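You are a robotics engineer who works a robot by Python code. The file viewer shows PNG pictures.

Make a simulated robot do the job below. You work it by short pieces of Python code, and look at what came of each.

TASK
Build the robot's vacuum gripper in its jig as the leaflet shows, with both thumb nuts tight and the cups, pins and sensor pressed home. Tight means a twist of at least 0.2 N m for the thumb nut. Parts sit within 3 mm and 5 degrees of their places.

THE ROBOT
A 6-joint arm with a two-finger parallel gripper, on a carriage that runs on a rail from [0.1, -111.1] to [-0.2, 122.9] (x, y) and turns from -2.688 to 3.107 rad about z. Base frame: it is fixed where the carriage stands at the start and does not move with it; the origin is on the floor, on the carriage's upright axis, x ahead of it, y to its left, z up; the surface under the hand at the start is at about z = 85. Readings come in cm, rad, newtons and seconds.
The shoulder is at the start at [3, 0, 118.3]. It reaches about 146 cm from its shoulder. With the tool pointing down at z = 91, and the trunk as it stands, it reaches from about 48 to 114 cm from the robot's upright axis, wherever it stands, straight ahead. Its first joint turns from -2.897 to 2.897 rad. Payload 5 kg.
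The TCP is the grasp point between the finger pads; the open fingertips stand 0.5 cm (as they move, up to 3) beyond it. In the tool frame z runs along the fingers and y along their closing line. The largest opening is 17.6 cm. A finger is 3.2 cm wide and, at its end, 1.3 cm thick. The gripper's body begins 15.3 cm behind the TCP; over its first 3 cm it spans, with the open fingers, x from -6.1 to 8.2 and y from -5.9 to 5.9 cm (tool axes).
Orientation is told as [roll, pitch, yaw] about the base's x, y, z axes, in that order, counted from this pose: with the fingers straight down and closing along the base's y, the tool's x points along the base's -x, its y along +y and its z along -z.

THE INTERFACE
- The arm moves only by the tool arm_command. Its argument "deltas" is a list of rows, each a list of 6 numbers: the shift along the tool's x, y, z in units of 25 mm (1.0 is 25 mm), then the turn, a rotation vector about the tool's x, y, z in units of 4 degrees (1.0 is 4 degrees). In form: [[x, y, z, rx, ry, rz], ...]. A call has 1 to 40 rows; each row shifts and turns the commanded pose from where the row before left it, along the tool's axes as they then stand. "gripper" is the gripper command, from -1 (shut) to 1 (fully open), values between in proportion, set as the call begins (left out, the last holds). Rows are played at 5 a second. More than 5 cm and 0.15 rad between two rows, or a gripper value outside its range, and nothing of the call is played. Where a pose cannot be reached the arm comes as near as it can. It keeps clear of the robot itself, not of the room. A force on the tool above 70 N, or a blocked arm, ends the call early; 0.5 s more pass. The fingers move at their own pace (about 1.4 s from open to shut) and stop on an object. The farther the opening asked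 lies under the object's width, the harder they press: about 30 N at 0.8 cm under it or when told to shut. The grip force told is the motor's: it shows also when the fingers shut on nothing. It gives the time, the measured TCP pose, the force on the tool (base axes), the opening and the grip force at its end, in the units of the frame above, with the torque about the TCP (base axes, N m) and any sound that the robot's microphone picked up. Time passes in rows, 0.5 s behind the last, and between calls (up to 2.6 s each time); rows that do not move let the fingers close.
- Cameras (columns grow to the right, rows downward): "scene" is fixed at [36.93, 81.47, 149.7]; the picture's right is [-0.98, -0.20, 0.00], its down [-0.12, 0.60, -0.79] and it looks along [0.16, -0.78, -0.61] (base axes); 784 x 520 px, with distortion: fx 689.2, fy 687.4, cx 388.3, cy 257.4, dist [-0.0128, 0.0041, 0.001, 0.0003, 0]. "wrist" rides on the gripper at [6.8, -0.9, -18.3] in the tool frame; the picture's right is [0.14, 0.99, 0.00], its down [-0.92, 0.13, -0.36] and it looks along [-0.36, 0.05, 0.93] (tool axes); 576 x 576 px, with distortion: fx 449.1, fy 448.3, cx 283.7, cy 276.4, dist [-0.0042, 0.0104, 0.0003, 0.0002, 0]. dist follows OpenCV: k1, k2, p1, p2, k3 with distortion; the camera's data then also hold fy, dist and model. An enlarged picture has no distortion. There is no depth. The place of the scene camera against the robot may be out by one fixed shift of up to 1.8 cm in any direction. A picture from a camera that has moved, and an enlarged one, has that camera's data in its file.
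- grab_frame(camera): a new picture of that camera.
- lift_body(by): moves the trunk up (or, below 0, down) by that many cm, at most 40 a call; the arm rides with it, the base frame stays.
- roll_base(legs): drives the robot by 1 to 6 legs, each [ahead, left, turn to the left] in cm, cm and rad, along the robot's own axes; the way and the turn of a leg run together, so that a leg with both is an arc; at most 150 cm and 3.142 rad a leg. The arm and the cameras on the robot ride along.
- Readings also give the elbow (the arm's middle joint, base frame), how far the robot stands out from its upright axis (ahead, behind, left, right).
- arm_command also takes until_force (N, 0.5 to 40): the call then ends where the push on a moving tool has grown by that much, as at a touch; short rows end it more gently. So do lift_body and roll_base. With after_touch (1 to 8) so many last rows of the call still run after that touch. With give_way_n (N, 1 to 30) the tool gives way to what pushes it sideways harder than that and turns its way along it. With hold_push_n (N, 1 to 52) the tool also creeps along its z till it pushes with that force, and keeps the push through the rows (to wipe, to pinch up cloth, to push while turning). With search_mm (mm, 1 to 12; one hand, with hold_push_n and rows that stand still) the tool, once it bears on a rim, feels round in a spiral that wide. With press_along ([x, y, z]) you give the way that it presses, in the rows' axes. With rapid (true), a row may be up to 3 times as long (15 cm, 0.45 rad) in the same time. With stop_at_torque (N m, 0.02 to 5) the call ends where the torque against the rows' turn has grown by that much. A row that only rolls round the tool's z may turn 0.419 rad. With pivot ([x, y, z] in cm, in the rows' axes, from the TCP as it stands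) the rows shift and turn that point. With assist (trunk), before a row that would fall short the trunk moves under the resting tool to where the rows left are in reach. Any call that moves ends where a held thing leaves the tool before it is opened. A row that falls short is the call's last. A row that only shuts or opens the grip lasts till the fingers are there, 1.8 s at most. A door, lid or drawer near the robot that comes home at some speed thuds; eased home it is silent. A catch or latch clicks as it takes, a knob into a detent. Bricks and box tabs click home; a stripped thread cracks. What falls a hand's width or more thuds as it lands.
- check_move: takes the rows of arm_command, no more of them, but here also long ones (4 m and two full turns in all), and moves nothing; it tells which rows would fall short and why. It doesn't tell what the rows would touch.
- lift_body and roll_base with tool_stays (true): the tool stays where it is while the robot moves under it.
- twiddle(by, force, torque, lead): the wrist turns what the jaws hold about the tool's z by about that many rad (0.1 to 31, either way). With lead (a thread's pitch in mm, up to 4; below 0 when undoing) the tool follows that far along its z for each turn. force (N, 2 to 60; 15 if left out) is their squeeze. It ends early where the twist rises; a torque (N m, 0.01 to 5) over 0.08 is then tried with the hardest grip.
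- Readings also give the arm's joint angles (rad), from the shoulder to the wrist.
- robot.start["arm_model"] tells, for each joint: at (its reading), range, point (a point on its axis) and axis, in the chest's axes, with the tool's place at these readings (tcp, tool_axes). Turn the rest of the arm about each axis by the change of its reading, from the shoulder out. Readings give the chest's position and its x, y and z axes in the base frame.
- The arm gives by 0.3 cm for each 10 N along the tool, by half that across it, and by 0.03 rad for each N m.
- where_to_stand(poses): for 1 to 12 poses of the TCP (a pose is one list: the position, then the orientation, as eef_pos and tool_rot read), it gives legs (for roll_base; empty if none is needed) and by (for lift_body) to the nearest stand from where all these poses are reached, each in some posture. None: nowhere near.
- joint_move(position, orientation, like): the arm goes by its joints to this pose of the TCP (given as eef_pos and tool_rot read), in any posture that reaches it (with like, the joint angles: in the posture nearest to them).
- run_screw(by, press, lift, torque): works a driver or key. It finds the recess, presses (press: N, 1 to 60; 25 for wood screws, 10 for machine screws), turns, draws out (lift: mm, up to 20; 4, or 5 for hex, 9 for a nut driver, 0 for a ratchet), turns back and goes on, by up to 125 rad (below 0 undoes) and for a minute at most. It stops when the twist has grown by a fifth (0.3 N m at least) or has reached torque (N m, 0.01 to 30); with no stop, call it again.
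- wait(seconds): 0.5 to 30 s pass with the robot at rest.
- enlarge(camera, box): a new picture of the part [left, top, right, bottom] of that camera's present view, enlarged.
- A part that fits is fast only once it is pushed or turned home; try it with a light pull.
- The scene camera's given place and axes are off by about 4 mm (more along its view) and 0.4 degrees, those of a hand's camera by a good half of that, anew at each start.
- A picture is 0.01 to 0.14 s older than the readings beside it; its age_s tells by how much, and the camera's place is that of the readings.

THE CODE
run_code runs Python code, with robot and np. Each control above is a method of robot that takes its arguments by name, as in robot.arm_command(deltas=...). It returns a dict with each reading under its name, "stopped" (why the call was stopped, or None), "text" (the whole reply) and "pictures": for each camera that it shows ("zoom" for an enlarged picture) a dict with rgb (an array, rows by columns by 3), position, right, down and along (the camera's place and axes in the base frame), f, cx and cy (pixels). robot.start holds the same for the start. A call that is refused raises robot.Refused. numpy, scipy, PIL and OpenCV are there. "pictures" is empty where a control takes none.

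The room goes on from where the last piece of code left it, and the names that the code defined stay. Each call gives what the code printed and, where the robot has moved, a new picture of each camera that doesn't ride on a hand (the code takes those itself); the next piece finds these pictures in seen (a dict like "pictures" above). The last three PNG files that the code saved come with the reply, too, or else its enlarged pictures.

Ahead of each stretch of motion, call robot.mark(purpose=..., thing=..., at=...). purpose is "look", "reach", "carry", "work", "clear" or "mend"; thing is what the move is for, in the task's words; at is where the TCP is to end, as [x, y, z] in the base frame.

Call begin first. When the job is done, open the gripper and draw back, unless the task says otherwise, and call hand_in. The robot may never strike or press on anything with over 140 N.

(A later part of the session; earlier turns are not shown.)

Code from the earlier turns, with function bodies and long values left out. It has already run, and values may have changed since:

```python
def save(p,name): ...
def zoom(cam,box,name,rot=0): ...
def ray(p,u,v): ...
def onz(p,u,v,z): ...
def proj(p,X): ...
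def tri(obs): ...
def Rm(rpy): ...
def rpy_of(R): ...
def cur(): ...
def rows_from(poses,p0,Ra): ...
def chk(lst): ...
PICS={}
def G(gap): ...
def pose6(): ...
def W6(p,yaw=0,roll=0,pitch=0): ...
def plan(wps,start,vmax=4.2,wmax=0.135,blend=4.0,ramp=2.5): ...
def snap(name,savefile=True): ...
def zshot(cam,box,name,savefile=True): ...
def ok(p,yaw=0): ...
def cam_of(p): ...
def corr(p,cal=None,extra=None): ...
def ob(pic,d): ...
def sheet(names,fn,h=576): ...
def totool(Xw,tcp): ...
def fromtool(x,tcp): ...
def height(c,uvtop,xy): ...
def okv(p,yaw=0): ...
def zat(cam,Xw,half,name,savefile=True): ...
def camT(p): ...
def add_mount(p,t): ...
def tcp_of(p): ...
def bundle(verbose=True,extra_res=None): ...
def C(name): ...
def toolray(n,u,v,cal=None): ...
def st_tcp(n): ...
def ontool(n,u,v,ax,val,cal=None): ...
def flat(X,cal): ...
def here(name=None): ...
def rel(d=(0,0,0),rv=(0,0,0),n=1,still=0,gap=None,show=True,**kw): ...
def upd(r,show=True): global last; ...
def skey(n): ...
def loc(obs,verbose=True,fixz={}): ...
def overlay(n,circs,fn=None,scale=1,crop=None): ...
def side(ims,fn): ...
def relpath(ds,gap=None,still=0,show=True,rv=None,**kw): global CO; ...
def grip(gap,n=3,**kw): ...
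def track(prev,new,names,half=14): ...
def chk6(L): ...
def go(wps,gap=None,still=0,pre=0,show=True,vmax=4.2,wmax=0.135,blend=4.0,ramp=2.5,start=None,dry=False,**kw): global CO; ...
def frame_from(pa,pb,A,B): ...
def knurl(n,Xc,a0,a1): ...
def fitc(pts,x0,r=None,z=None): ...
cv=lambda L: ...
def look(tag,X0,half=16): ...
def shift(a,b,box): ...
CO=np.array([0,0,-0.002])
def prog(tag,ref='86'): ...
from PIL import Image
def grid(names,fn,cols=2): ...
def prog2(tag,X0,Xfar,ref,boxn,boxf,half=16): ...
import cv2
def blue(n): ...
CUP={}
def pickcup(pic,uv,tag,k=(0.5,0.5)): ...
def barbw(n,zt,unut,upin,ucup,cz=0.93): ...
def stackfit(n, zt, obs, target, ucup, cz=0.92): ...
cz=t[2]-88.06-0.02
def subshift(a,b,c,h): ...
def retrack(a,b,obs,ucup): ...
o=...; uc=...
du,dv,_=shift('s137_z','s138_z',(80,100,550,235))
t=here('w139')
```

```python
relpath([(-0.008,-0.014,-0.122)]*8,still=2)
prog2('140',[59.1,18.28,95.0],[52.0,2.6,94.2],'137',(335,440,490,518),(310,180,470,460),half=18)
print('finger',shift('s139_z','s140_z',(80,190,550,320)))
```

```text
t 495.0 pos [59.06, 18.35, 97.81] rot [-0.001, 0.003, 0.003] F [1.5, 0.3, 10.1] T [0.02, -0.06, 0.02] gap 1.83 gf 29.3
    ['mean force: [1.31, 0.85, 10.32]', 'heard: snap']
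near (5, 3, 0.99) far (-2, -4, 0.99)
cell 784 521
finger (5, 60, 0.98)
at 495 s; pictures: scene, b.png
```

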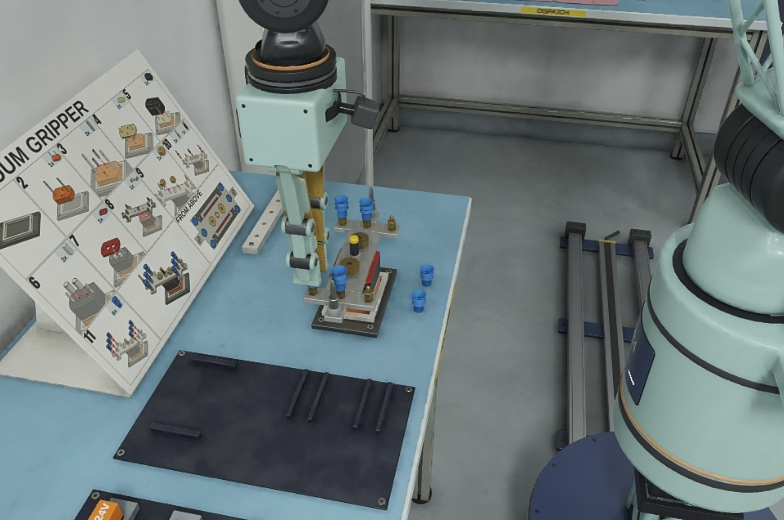

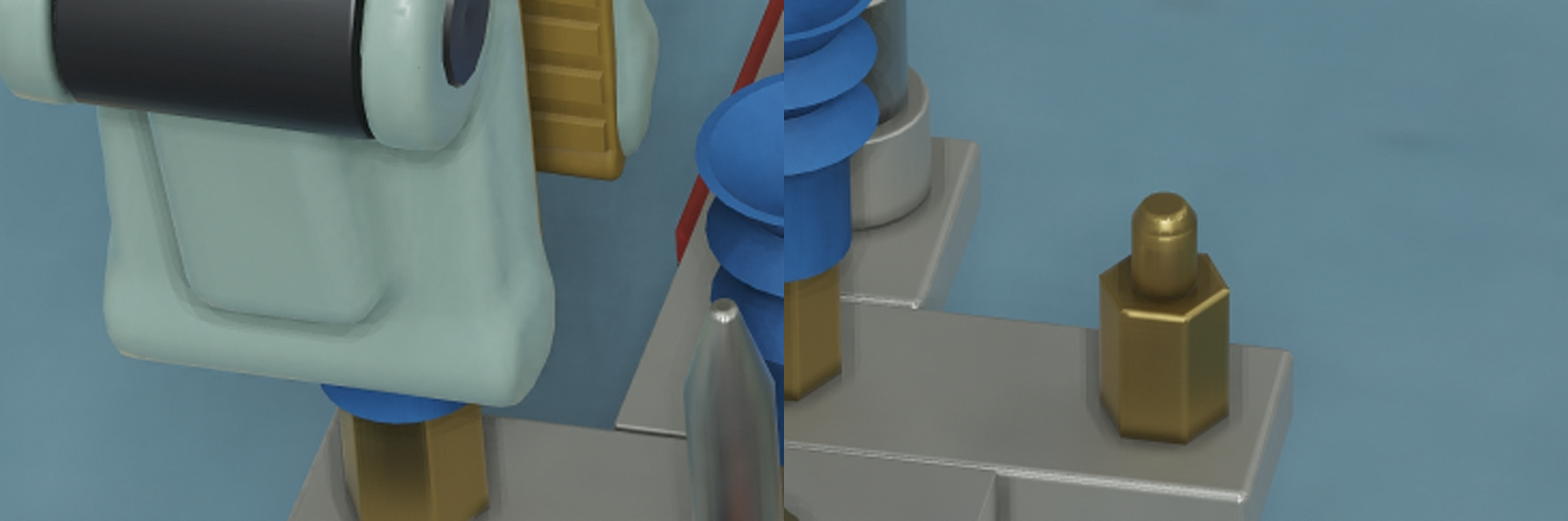

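```python
relpath([(0.008,0.012,0.175)]*3,still=2)
prog2('141',[59.1,18.28,95.0],[52.0,2.6,94.2],'137',(335,440,490,518),(310,180,470,460),half=18)
print('finger',shift('s140_z','s141_z',(80,250,550,380)))
t=here(); R0=Rm(CO)
def reach_ok(p):
    rows=[list(map(float,np.r_[R0.T@(np.array([53,p[1],96.])-t[:3])/2.5,0,0,0])),list(map(float,np.r_[R0.T@(np.array(p)-[53,p[1],96.])/2.5,0,0,0]))]
    return robot.check_move(deltas=rows)['text'].startswith('every')
for y in (2.6,5,10.7,18.2):
    out=[]
    for x in (46.5,48,49.5,51,52):
        lo,hi=92,106
        for _ in range(4):
            m=(lo+hi)/2
            if reach_ok([x,y,m]): lo=m
            else: hi=m
        out.append(lo)
    print(y,out)
```

```text
t 496.1 pos [58.99, 18.34, 98.02] rot [-0.003, 0.006, 0.003] F [1.1, 0.8, -2.8] T [0.03, -0.07, 0.02] gap 1.83 gf 29.1
    ['mean force: [1.07, -0.02, -2.9]']
near (15, -10, 0.98) far (10, 0, 0.99)
cell 784 521
finger (12, -13, 0.99)
2.6 [102.5, 104.25, 105.125, 105.125, 105.125]
5 [100.75, 101.625, 103.375, 105.125, 105.125]
10.7 [98.125, 99.0, 100.75, 101.625, 102.5]
18.2 [96.375, 98.125, 99.0, 100.75, 101.625]
at 496 s; pictures: scene, b.png
```

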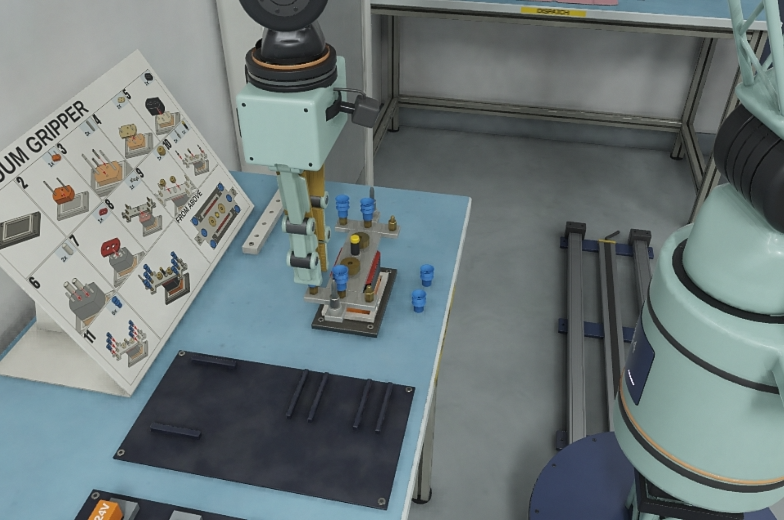

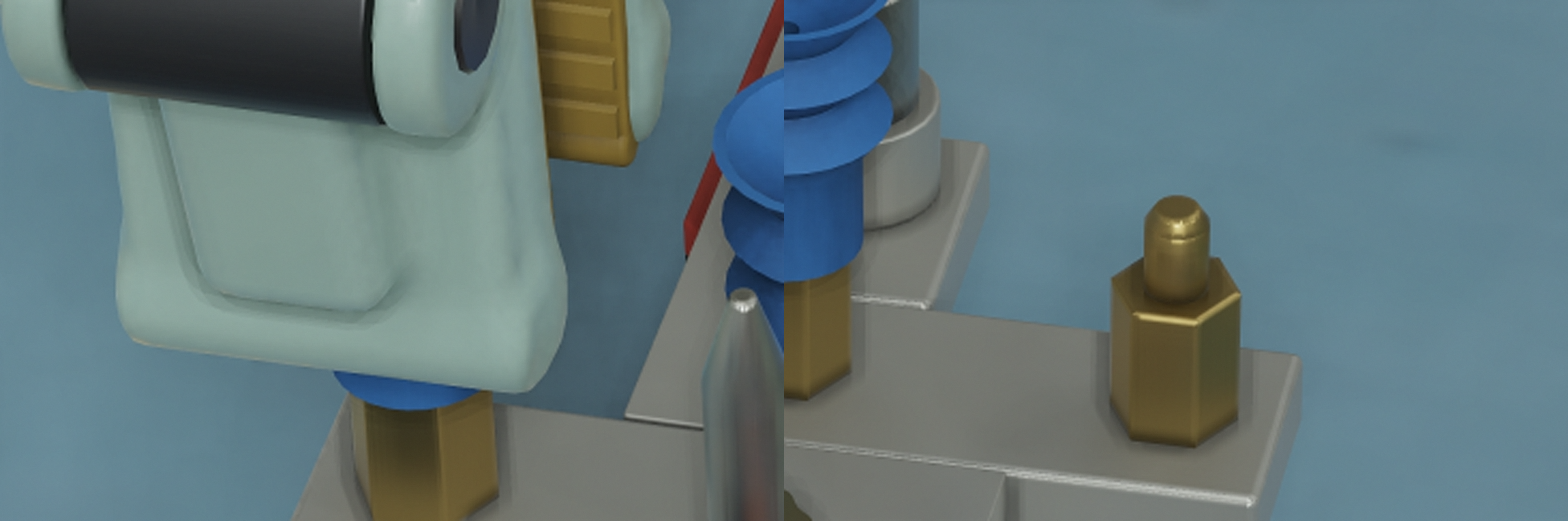

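```python
t=here(); cx,cy=CUP['F'][:2]
wp=[W6([t[0],t[1],102.2],0),W6([53,12.5,101.3],0),W6([48.5,10.9,97.8],0),W6([cx,cy,95],0),W6([cx,cy,91.8],0)]
Q=go(wp,dry=True,blend=1.6); print(np.array(Q)[:,:3].round(2))
robot.mark(purpose='clear',thing='cup 4',at=[float(t[0]),float(t[1]),102.2])
robot.mark(purpose='reach',thing='cup 5',at=[cx,cy,91.9])
go(wp,gap=3.1,pre=2,blend=1.6,still=2)
t=here('w142'); print(t.round(3))
zat('wrist',[cx,cy,87.6],70,'w142_z',False); zat('scene',[cx,cy,88],22,'s142_z',False)
zat('scene',[57.3,18.2,95.2],36,'s142_c',False); zat('scene',[51.9,18.2,94.6],18,'s142_b',False)
grid(['w142_z','s142_z','s142_c','s142_b'],'b.png')
```

```text
9 every row is in reach
[[ 58.98  18.25  98.72]
 [ 58.97  18.24 100.83]
 [ 56.98  16.34 101.9 ]
 [ 54.23  13.69 101.49]
 [ 51.3   11.9   99.98]
 [ 48.47  10.96  97.57]
 [ 46.77  10.73  94.6 ]
 [ 46.64  10.72  92.5 ]
 [ 46.64  10.72  91.8 ]]
t 499.1 pos [46.71, 10.73, 91.85] rot [-0.003, 0.006, 0.003] F [0.0, 0.3, 0.8] T [0.04, -0.01, -0.03] gap 3.15 gf 0.1
    ['mean force: [0.2, -0.04, -0.56]']
    err [ 0.115 -0.01   0.045 -0.003  0.006  0.003]
[46.752 10.705 91.845 -0.003  0.006  0.003]
cell 784 576
at 499 s; pictures: scene, b.png
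```

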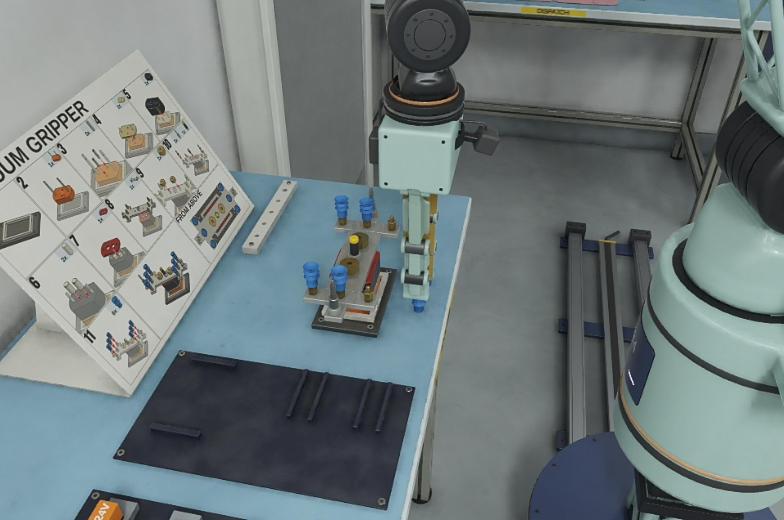

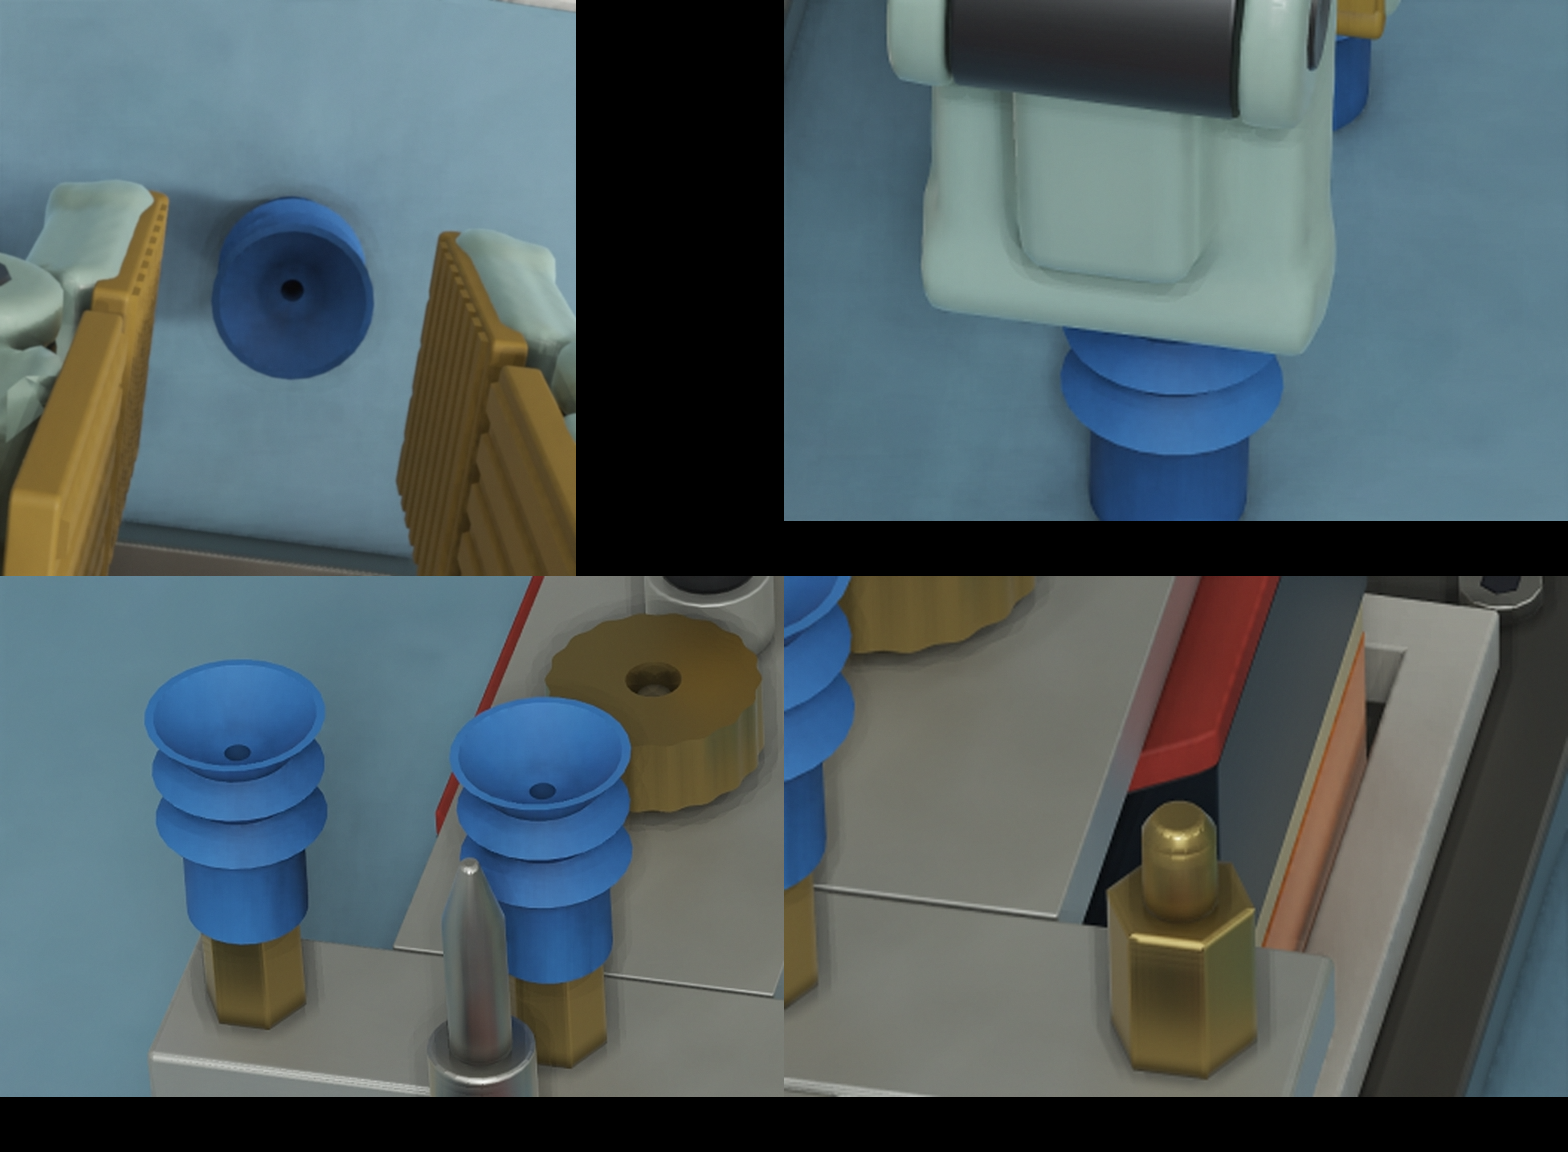

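```python
b6=onz(C('s142_b'),1178-784,815-576,94.79); print('B6',b6.round(3))
t=pickcup('w142_z',(293,301),'143')
```

```text
B6 [51.888 18.166 94.79 ]
cup tool [0.112 0.11  3.785] d [-0.112  0.09   0.   ]
t 500.4 pos [46.58, 10.79, 89.1] rot [-0.003, 0.006, 0.003] F [-0.8, -0.7, -0.7] T [-0.03, -0.01, 0.01] gap 2.71 gf 0.1
t 501.6 pos [46.59, 10.79, 89.09] rot [-0.003, 0.006, 0.003] F [-0.9, -0.8, 0.4] T [0.01, 0.01, 0.01] gap 1.88 gf 29.6
    ['mean force: [0.1, -0.08, -0.2]']
[46.638 10.709 89.128 -0.003  0.005  0.003]
cell 784 576
at 502 s; pictures: scene, b.png
```

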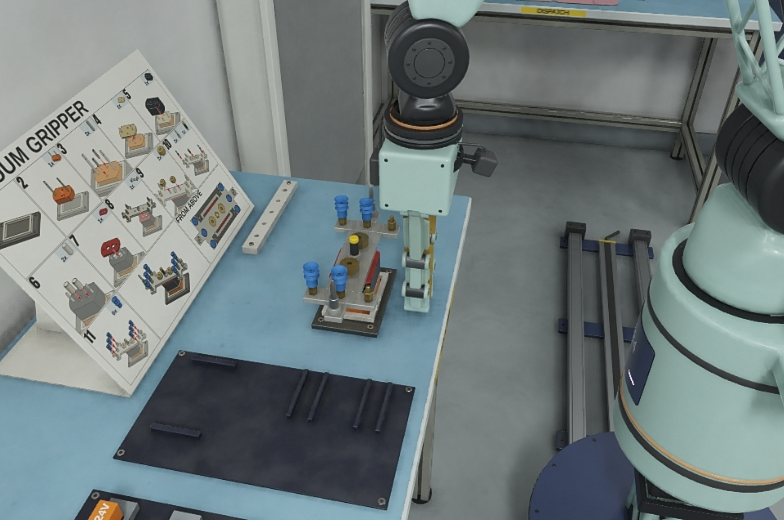

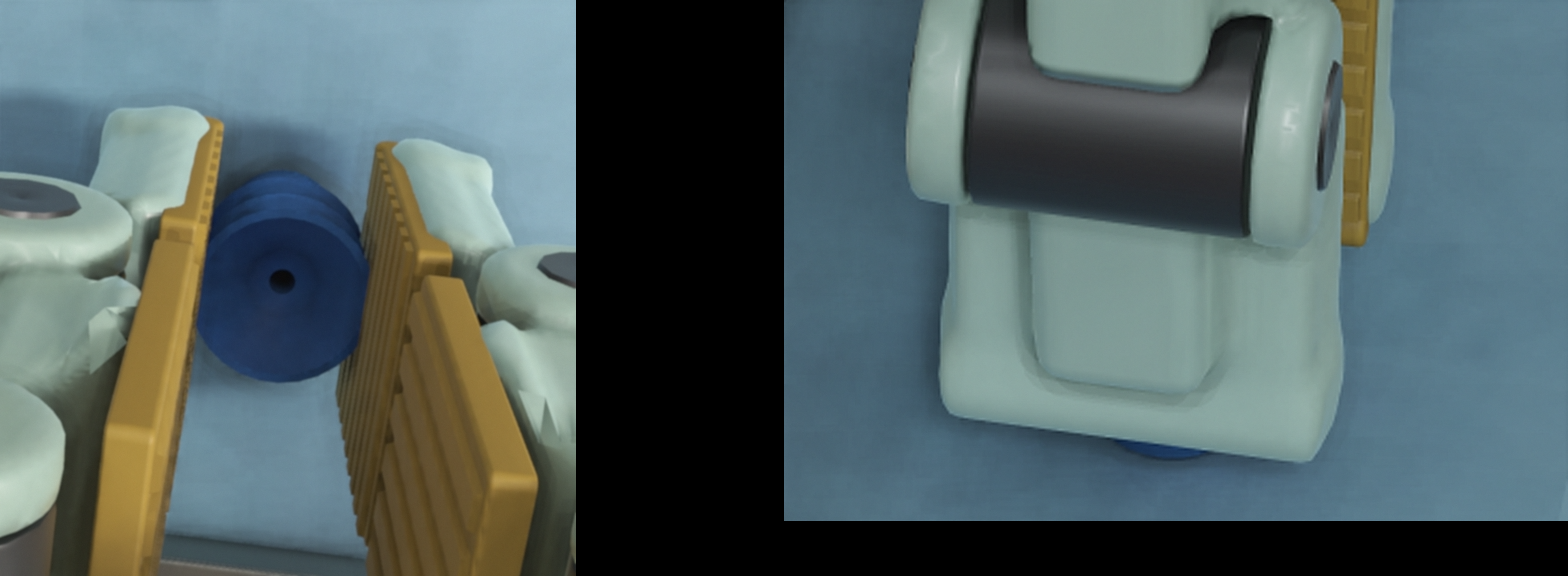

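```python
cz=t[2]-88.06-0.02
ct=ontool('w143_z',282,295,2,cz); print(ct.round(3))
tx,ty=b6[0]+ct[0]-0.05,b6[1]-ct[1]+0.03
hz=94.79+0.5+cz+2.73
robot.mark(purpose='carry',thing='cup 5',at=[tx,ty,hz])
wp=[W6([t[0],t[1],94.5],0),W6([49.6,13.3,99.3],0),W6([tx,ty,100.6],0),W6([tx,ty,hz],0)]
Q=go(wp,dry=True,blend=1.5); print(np.array(Q)[:,:3].round(2))
go(wp,blend=1.5,still=2)
t=here('w144'); print(t.round(3))
zat('scene',[51.9,18.17,95.0],18,'s144_z',False); zat('wrist',[54.3,18.17,95.0],150,'w144_z',False); zat('scene',[59.2,2.7,94.2],16,'s144_m',False)
grid(['s144_z','w144_z'],'b.png')
```

```text
[0.026 0.017 1.048]
7 every row is in reach
[[ 46.64  10.71  89.91]
 [ 46.64  10.71  92.26]
 [ 47.43  11.4   95.79]
 [ 49.37  13.2   98.85]
 [ 51.    16.33 100.11]
 [ 51.86  18.18  99.85]
 [ 51.86  18.18  99.07]]
t 503.5 pos [51.89, 18.26, 99.01] rot [-0.001, 0.004, 0.003] F [0.2, 0.3, -0.4] T [-0.03, -0.04, 0.01] gap 1.88 gf 29.6
    ['mean force: [0.03, -0.11, -0.37]']
    err [ 0.087  0.013 -0.057 -0.002  0.004  0.003]
[51.95  18.192 99.012 -0.002  0.004  0.003]
cell 784 576
at 504 s; pictures: scene, b.png
```

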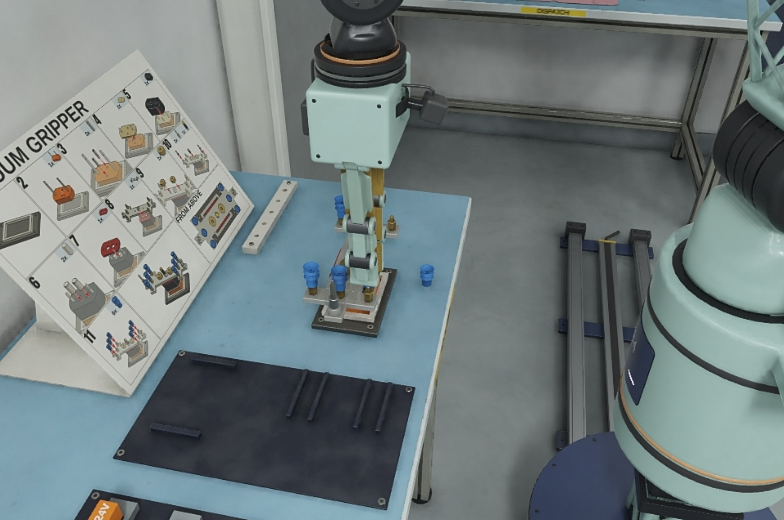

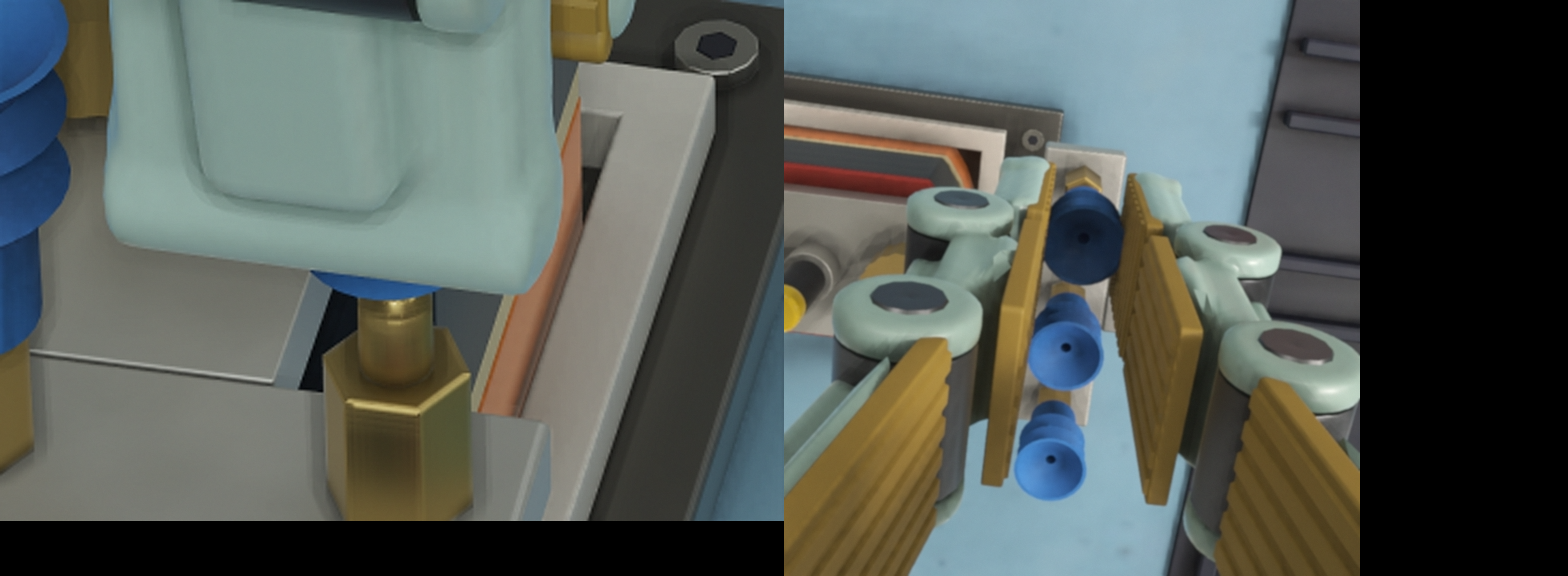

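```python
Image.fromarray(PICS['w144_z']['rgb'][140:520,200:380]).resize((540,1140),Image.BICUBIC).save('c.png')
OB=[((0,7.8,96.73),(1065.5,356)),((3.6,7.8,96.73),(1050,469))]
stackfit('w144_z',99.0,OB,(-3.6,7.8),(1083,243),cz)
NE=[(311,271),(325,286),(352,296),(385,299),(415,297),(440,289),(447,285)]
for z in (95.1,95.2,95.3): print(z,fitc({'s144_z':NE},[51.9,18.2,z,0.7],r=0.693,z=z))
```

```text
th 0.0094 res [[0.02, 0.0], [-0.02, -0.0]] cup [-0.066 -0.   ] move [0.003 0.015]
95.1 (array([51.947, 18.092, 95.1  ,  0.693]), 0.015594084138923936)
95.2 (array([51.918, 18.207, 95.2  ,  0.693]), 0.015535863731182764)
95.3 (array([51.889, 18.321, 95.3  ,  0.693]), 0.01547820648461562)
at 504 s; pictures: c.png
```

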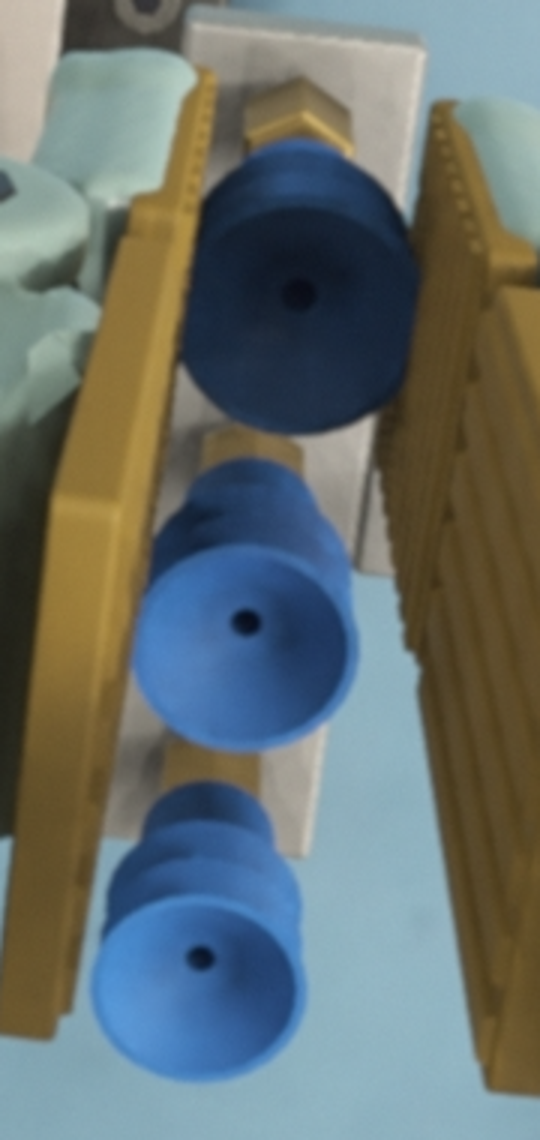

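```python
robot.mark(purpose='work',thing='cup 5',at=[51.9,18.18,97.75])
relpath([(-0.025,-0.02,-0.2)]+[(0,0,-0.15)]*5,still=2,until_force=4)
t=here('w145'); print(t.round(3))
zat('scene',[59.1,18.25,94.6],16,'s144_m',False)
prog2('145',[51.9,18.17,95.0],[59.1,18.25,94.6],'144',(325,440,480,518),(310,250,480,480),half=18)
print('finger',shift('s144_z','s145_z',(100,120,560,265)))
```

```text
t 505.4 pos [51.82, 18.19, 98.31] rot [-0.003, 0.004, 0.003] F [1.3, 0.1, -1.2] T [0.02, -0.06, 0.0] gap 1.88 gf 29.5
    ["stopped in row 7: the force on the tool changed by as much as was asked; the commanded pose now lies on the row's line, as far along as the tool got"]
[51.822 18.167 98.268 -0.002  0.005  0.003]
near (3, -1, 0.99) far (0, 0, 1.0)
cell 784 521
finger (11, 73, 0.97)
at 505 s; pictures: scene, b.png
```

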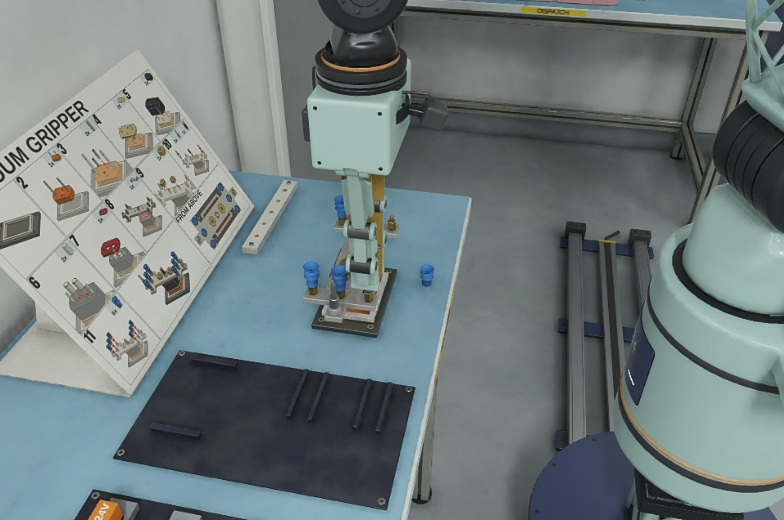

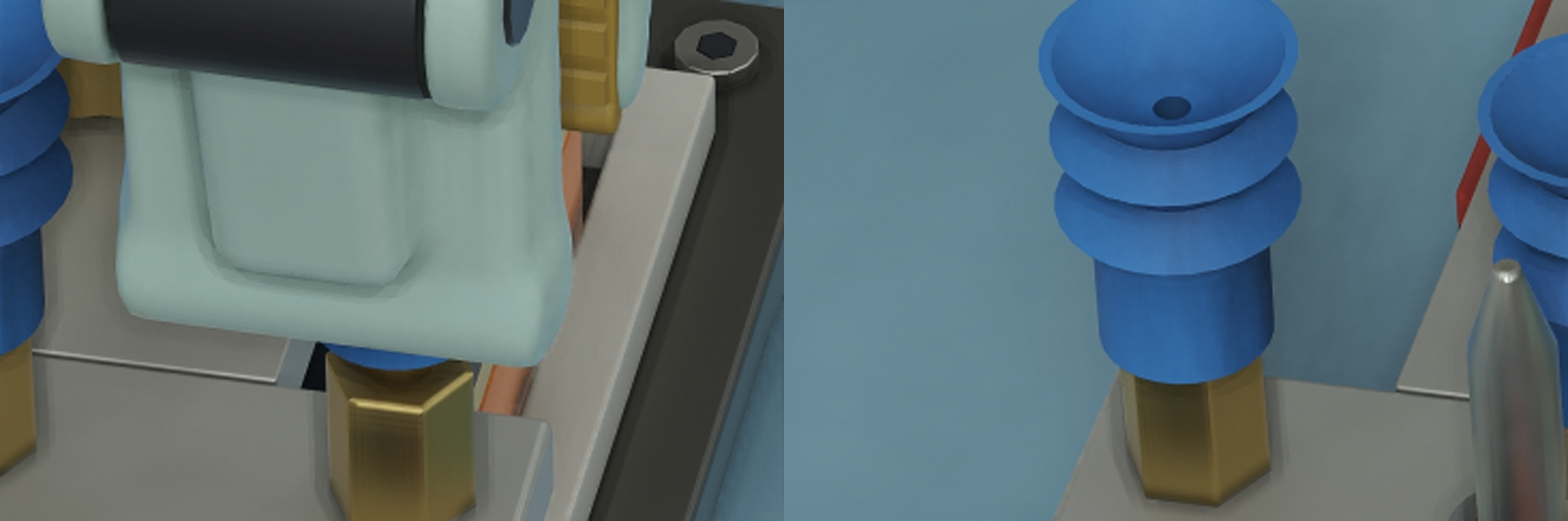

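```python
relpath([(0.012,-0.014,-0.122)]*8,still=2)
prog2('146',[51.9,18.17,95.0],[59.1,18.25,94.6],'144',(325,450,480,518),(310,250,480,480),half=18)
print('finger',shift('s145_z','s146_z',(110,190,570,335)))
```

```text
t 507.5 pos [51.88, 18.28, 97.7] rot [-0.001, 0.005, 0.004] F [-2.5, 2.6, 12.3] T [0.09, 0.1, -0.03] gap 1.88 gf 29.4
    ['mean force: [-1.77, 2.9, 10.88]', 'heard: snap']
near (3, 0, 0.99) far (0, 0, 1.0)
cell 784 521
finger (1, 52, 0.97)
at 508 s; pictures: scene, b.png
```

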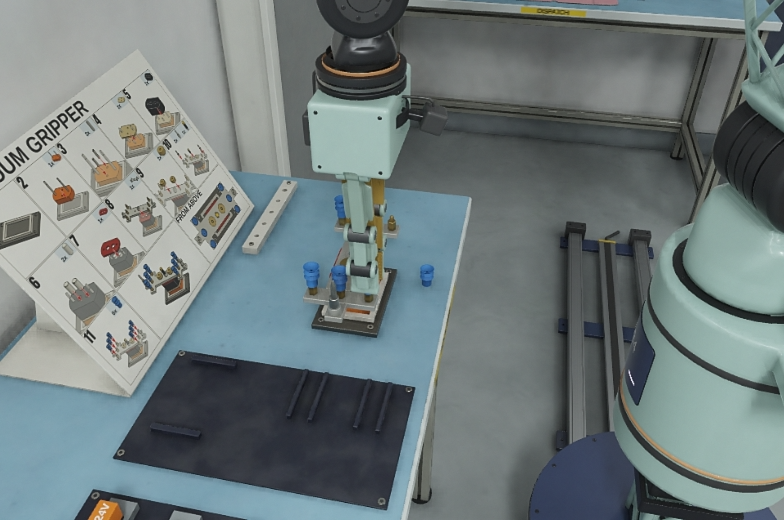

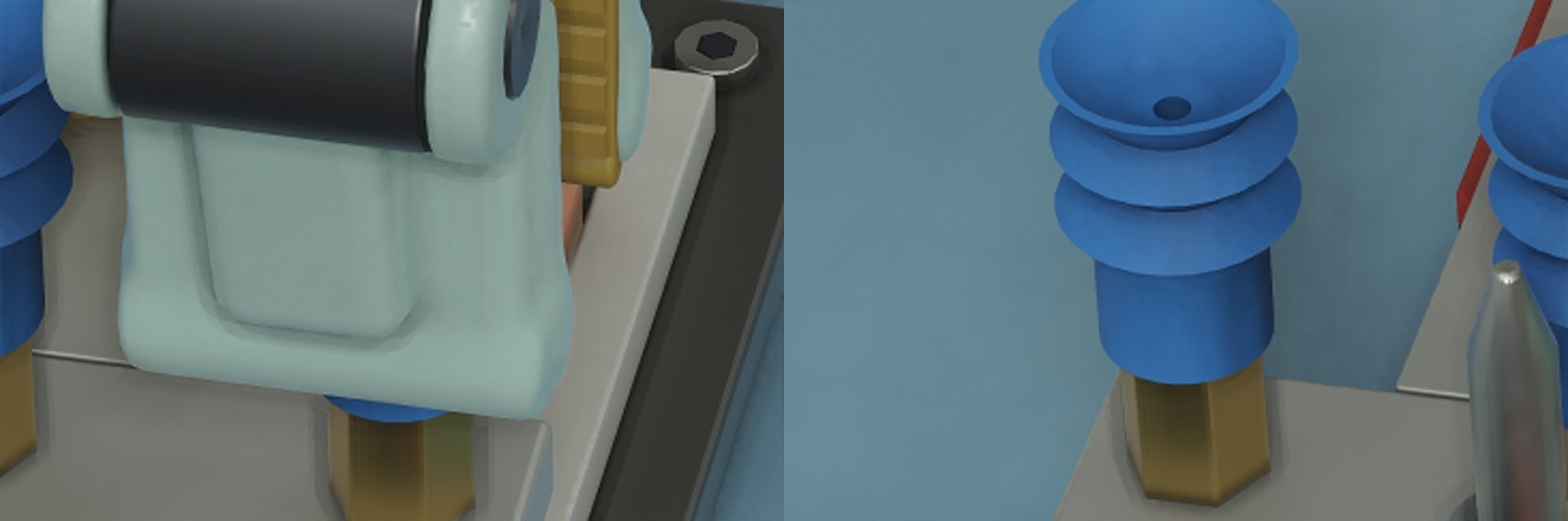

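```python
relpath([(-0.012,0.022,0.172)]*3,still=2)
prog2('147',[51.9,18.17,95.0],[59.1,18.25,94.6],'144',(325,450,480,518),(310,250,480,480),half=18)
print('finger',shift('s146_z','s147_z',(110,240,570,385)))
t=here(); cx,cy=CUP['E'][:2]
wp=[W6([t[0],t[1],100.9],0),W6([50.2,12,99.8],0),W6([47.2,6.2,97],0),W6([cx,cy,94.8],0),W6([cx,cy,91.8],0)]
Q=go(wp,dry=True,blend=1.3); print(np.array(Q)[:,:3].round(2))
```

```text
t 508.6 pos [51.89, 18.28, 97.72] rot [-0.004, 0.006, 0.003] F [-0.1, -1.2, -3.3] T [0.07, 0.04, 0.01] gap 1.88 gf 29.6
    ['mean force: [0.01, 0.15, -2.55]']
near (2, -3, 0.99) far (0, -1, 0.99)
cell 784 521
finger (-1, -2, 0.99)
8 every row is in reach
[[ 51.88  18.24  98.53]
 [ 51.75  17.73 100.64]
 [ 50.79  14.18 100.18]
 [ 49.46  10.57  99.11]
 [ 47.76   7.29  97.53]
 [ 46.56   5.18  94.86]
 [ 46.45   5.    92.57]
 [ 46.45   5.    91.8 ]]
at 509 s; pictures: scene, b.png
```

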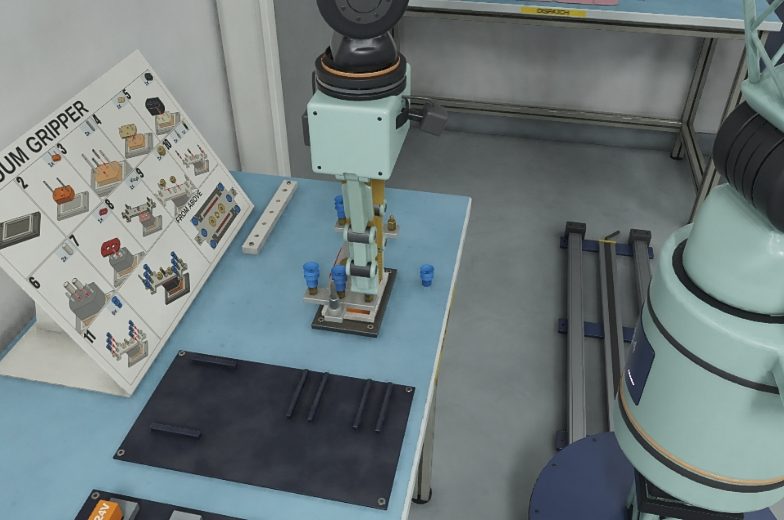

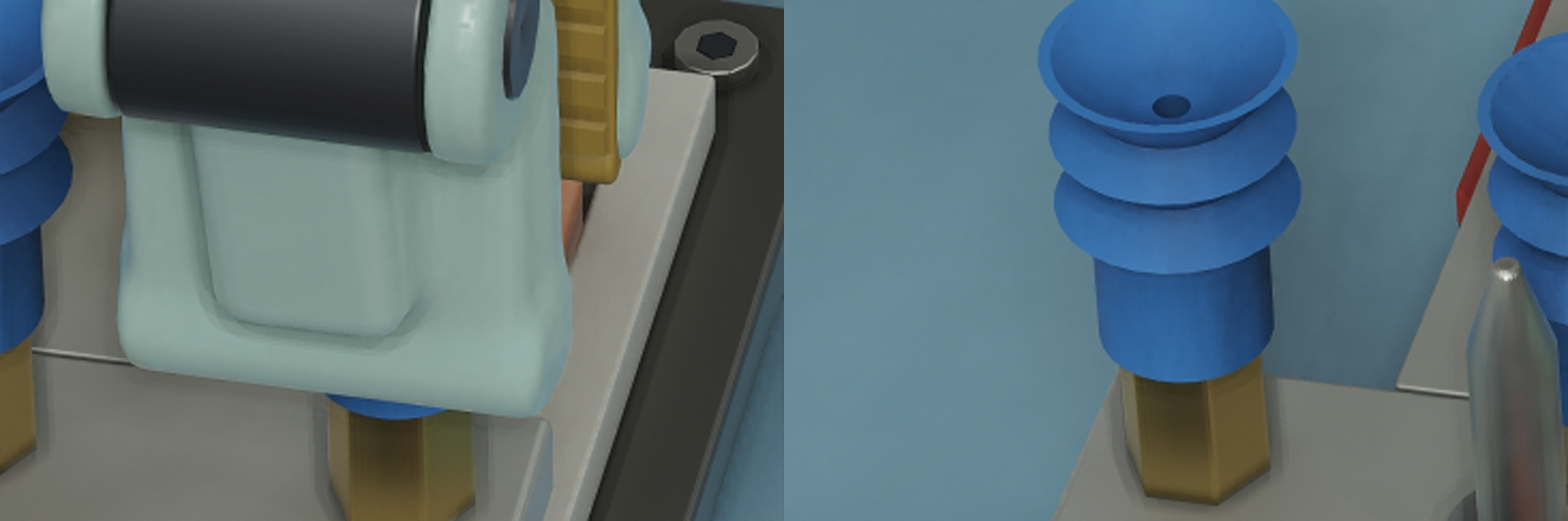

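```python
wp=[W6([t[0],t[1],101.2],0),W6([50.0,12.5,100.1],0),W6([47.2,6.2,97],0),W6([cx,cy,94.8],0),W6([cx,cy,91.8],0)]
Q=np.array(go(wp,dry=True,blend=1.0,vmax=3.0,ramp=3.5)); print(Q[:,:3].round(2))
assert all(q[2]>100.3 for q in Q if 15<q[1]<t[1]-0.2)
robot.mark(purpose='clear',thing='cup 5',at=[float(t[0]),float(t[1]),101.2])
robot.mark(purpose='reach',thing='cup 6',at=[cx,cy,91.9])
go(wp,gap=3.1,pre=2,blend=1.0,vmax=3.0,ramp=3.5,still=2)
t=here('w148'); print(t.round(3))
zat('wrist',[cx,cy,87.6],70,'w148_z',False); zat('scene',[cx,cy,88],22,'s148_z',False)
zat('scene',[55.5,18.2,95.2],50,'s148_c',False); zat('scene',[52.0,2.6,94.6],18,'s148_b',False)
grid(['w148_z','s148_z','s148_c','s148_b'],'b.png')
```

```text
11 every row is in reach
[[ 51.88  18.24  98.18]
 [ 51.88  18.24  99.44]
 [ 51.64  17.49 101.05]
 [ 50.76  14.82 100.55]
 [ 49.81  12.1   99.88]
 [ 48.72   9.61  98.68]
 [ 47.62   7.14  97.46]
 [ 46.69   5.39  95.5 ]
 [ 46.45   5.    93.48]
 [ 46.45   5.    92.22]
 [ 46.45   5.    91.8 ]]
t 512.2 pos [46.5, 4.76, 91.94] rot [-0.003, 0.006, 0.005] F [-0.7, -0.4, 1.0] T [0.02, -0.03, -0.05] gap 3.15 gf 0.0
    ['mean force: [0.21, 0.16, -0.1]']
    err [ 0.098 -0.235  0.146 -0.003  0.006  0.003]
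[46.544  4.768 91.946 -0.003  0.006  0.003]
cell 784 576
at 512 s; pictures: scene, b.png
```

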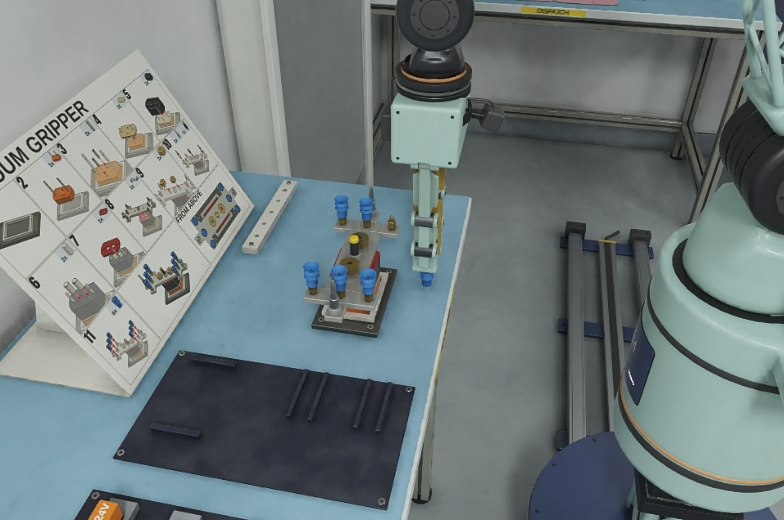

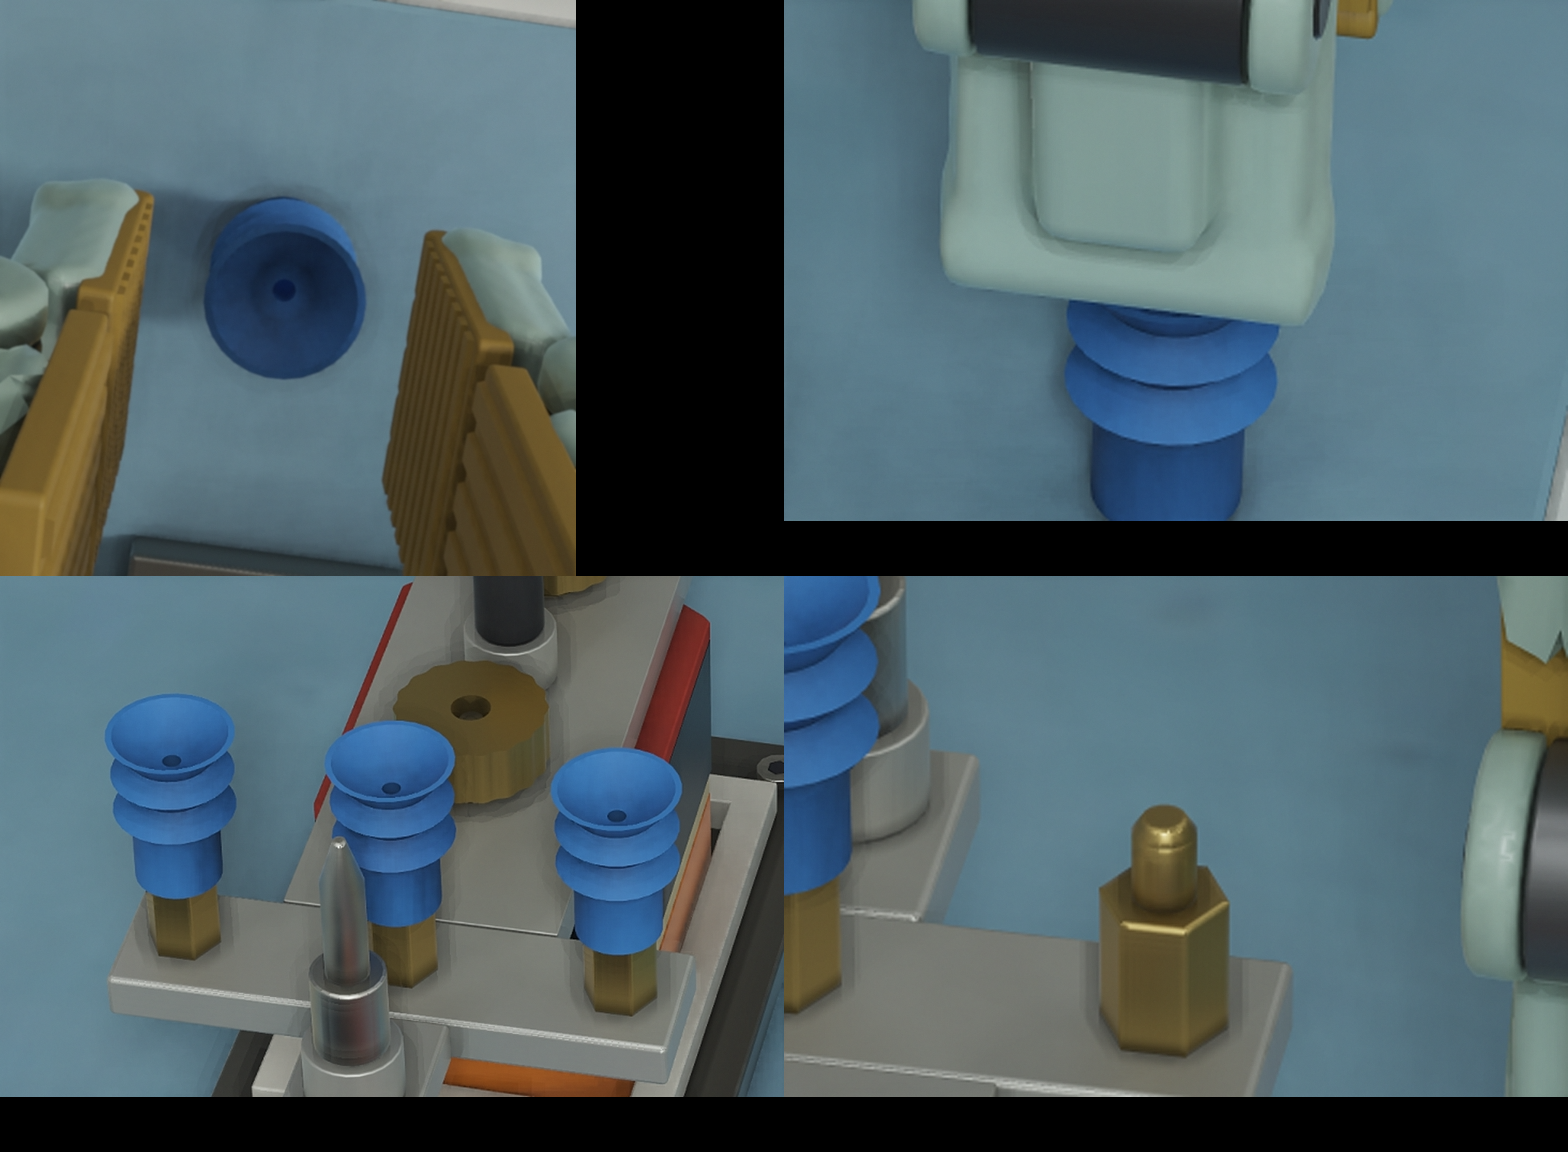

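```python
b3=onz(C('s148_b'),1164-784,817-576,94.79); print('B3',b3.round(3))
t=pickcup('w148_z',(285,301),'149')
```

```text
B3 [52.107  2.597 94.79 ]
cup tool [0.079 0.198 3.886] d [-0.079  0.178 -0.   ]
t 513.4 pos [46.44, 4.93, 89.05] rot [-0.003, 0.007, 0.006] F [0.6, -1.2, 0.2] T [0.07, -0.04, 0.02] gap 2.75 gf 0.0
t 514.3 pos [46.44, 4.94, 89.06] rot [-0.003, 0.007, 0.006] F [0.3, -0.3, 0.5] T [-0.03, 0.0, 0.01] gap 1.85 gf 30.0
    ['mean force: [-0.03, -0.1, 0.28]']
[46.438  4.916 89.129 -0.002  0.006  0.005]
cell 784 576
at 514 s; pictures: scene, b.png
```

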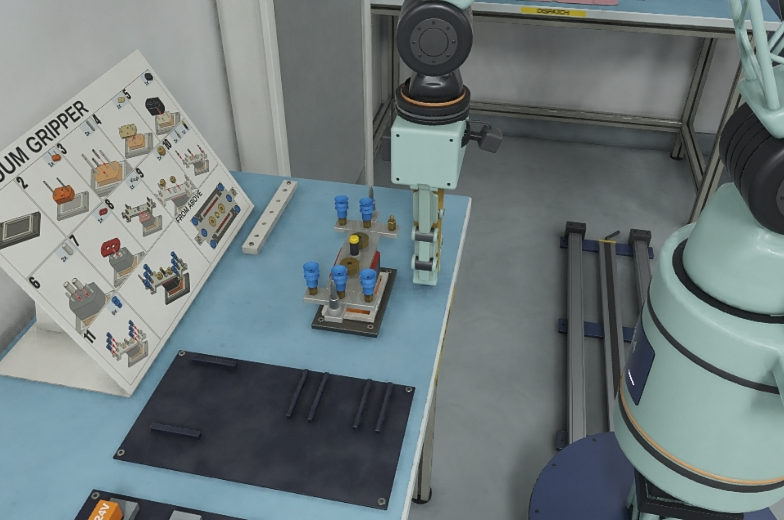

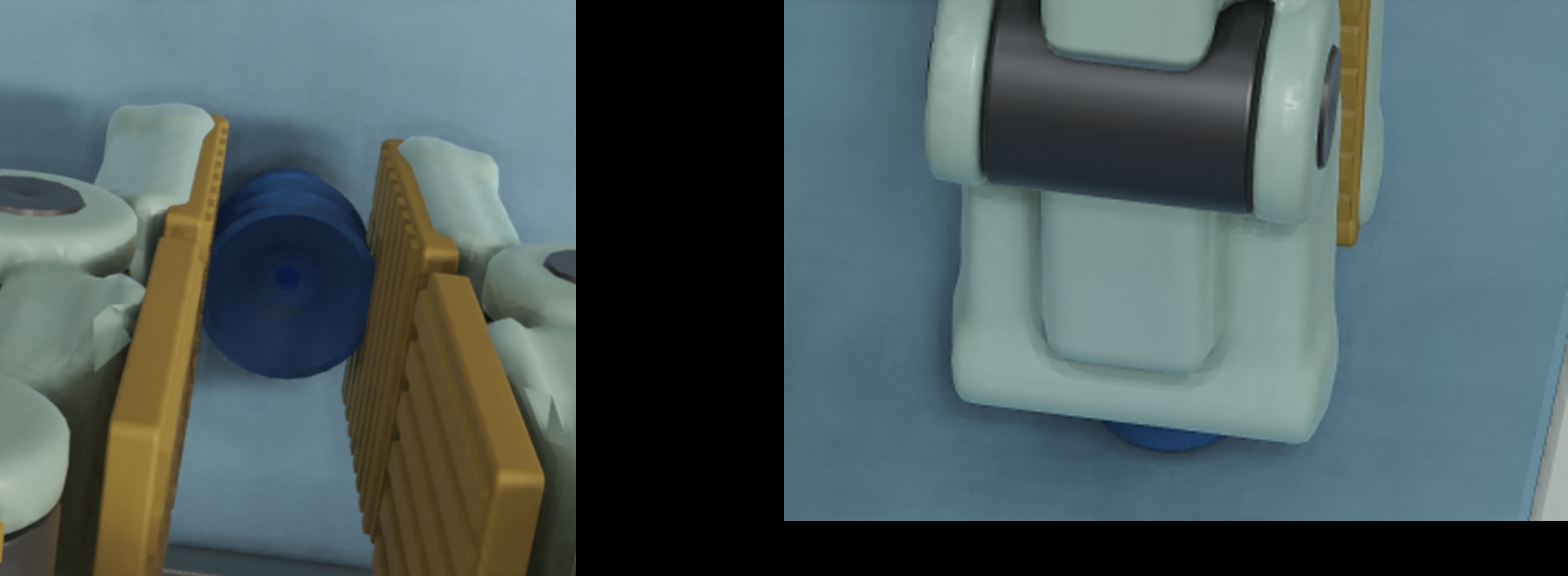

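```python
cz=t[2]-88.06-0.04
ct=ontool('w149_z',288,292,2,cz); print(ct.round(3))
tx,ty=b3[0]+ct[0]-0.1,b3[1]-ct[1]+0.03
hz=94.79+0.5+cz+2.73
robot.mark(purpose='carry',thing='cup 6',at=[tx,ty,hz])
wp=[W6([t[0],t[1],95.5],0),W6([48.6,4.0,100.3],0),W6([tx,ty,100.9],0),W6([tx,ty,hz],0)]
Q=go(wp,dry=True,blend=1.5); print(np.array(Q)[:,:3].round(2))
go(wp,blend=1.5,still=2)
t=here('w150'); print(t.round(3))
zat('scene',[52.1,2.6,95.0],18,'s150_z',False); zat('wrist',[54.3,2.6,95.0],150,'w150_z',False); zat('scene',[59.1,18.25,94.6],16,'s150_m',False)
grid(['s150_z','w150_z'],'b.png')
Image.fromarray(PICS['w150_z']['rgb'][140:520,200:380]).resize((540,1140),Image.BICUBIC).save('c.png')
```

```text
[0.04  0.019 1.029]
7 every row is in reach
[[ 46.44   4.92  89.84]
 [ 46.44   4.92  91.97]
 [ 46.59   4.85  95.46]
 [ 48.01   4.25  98.99]
 [ 50.67   3.17 100.66]
 [ 52.05   2.61  99.76]
 [ 52.05   2.61  99.05]]
t 516.2 pos [52.05, 2.94, 99.12] rot [-0.001, 0.004, 0.004] F [0.4, -0.1, 0.0] T [-0.03, 0.01, 0.0] gap 1.85 gf 29.6
    ['mean force: [0.2, 0.1, -0.53]']
    err [-0.032  0.272  0.111 -0.001  0.004  0.004]
[52.015  2.88  99.16  -0.001  0.004  0.004]
cell 784 576
at 516 s; pictures: scene, b.png, c.png
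```

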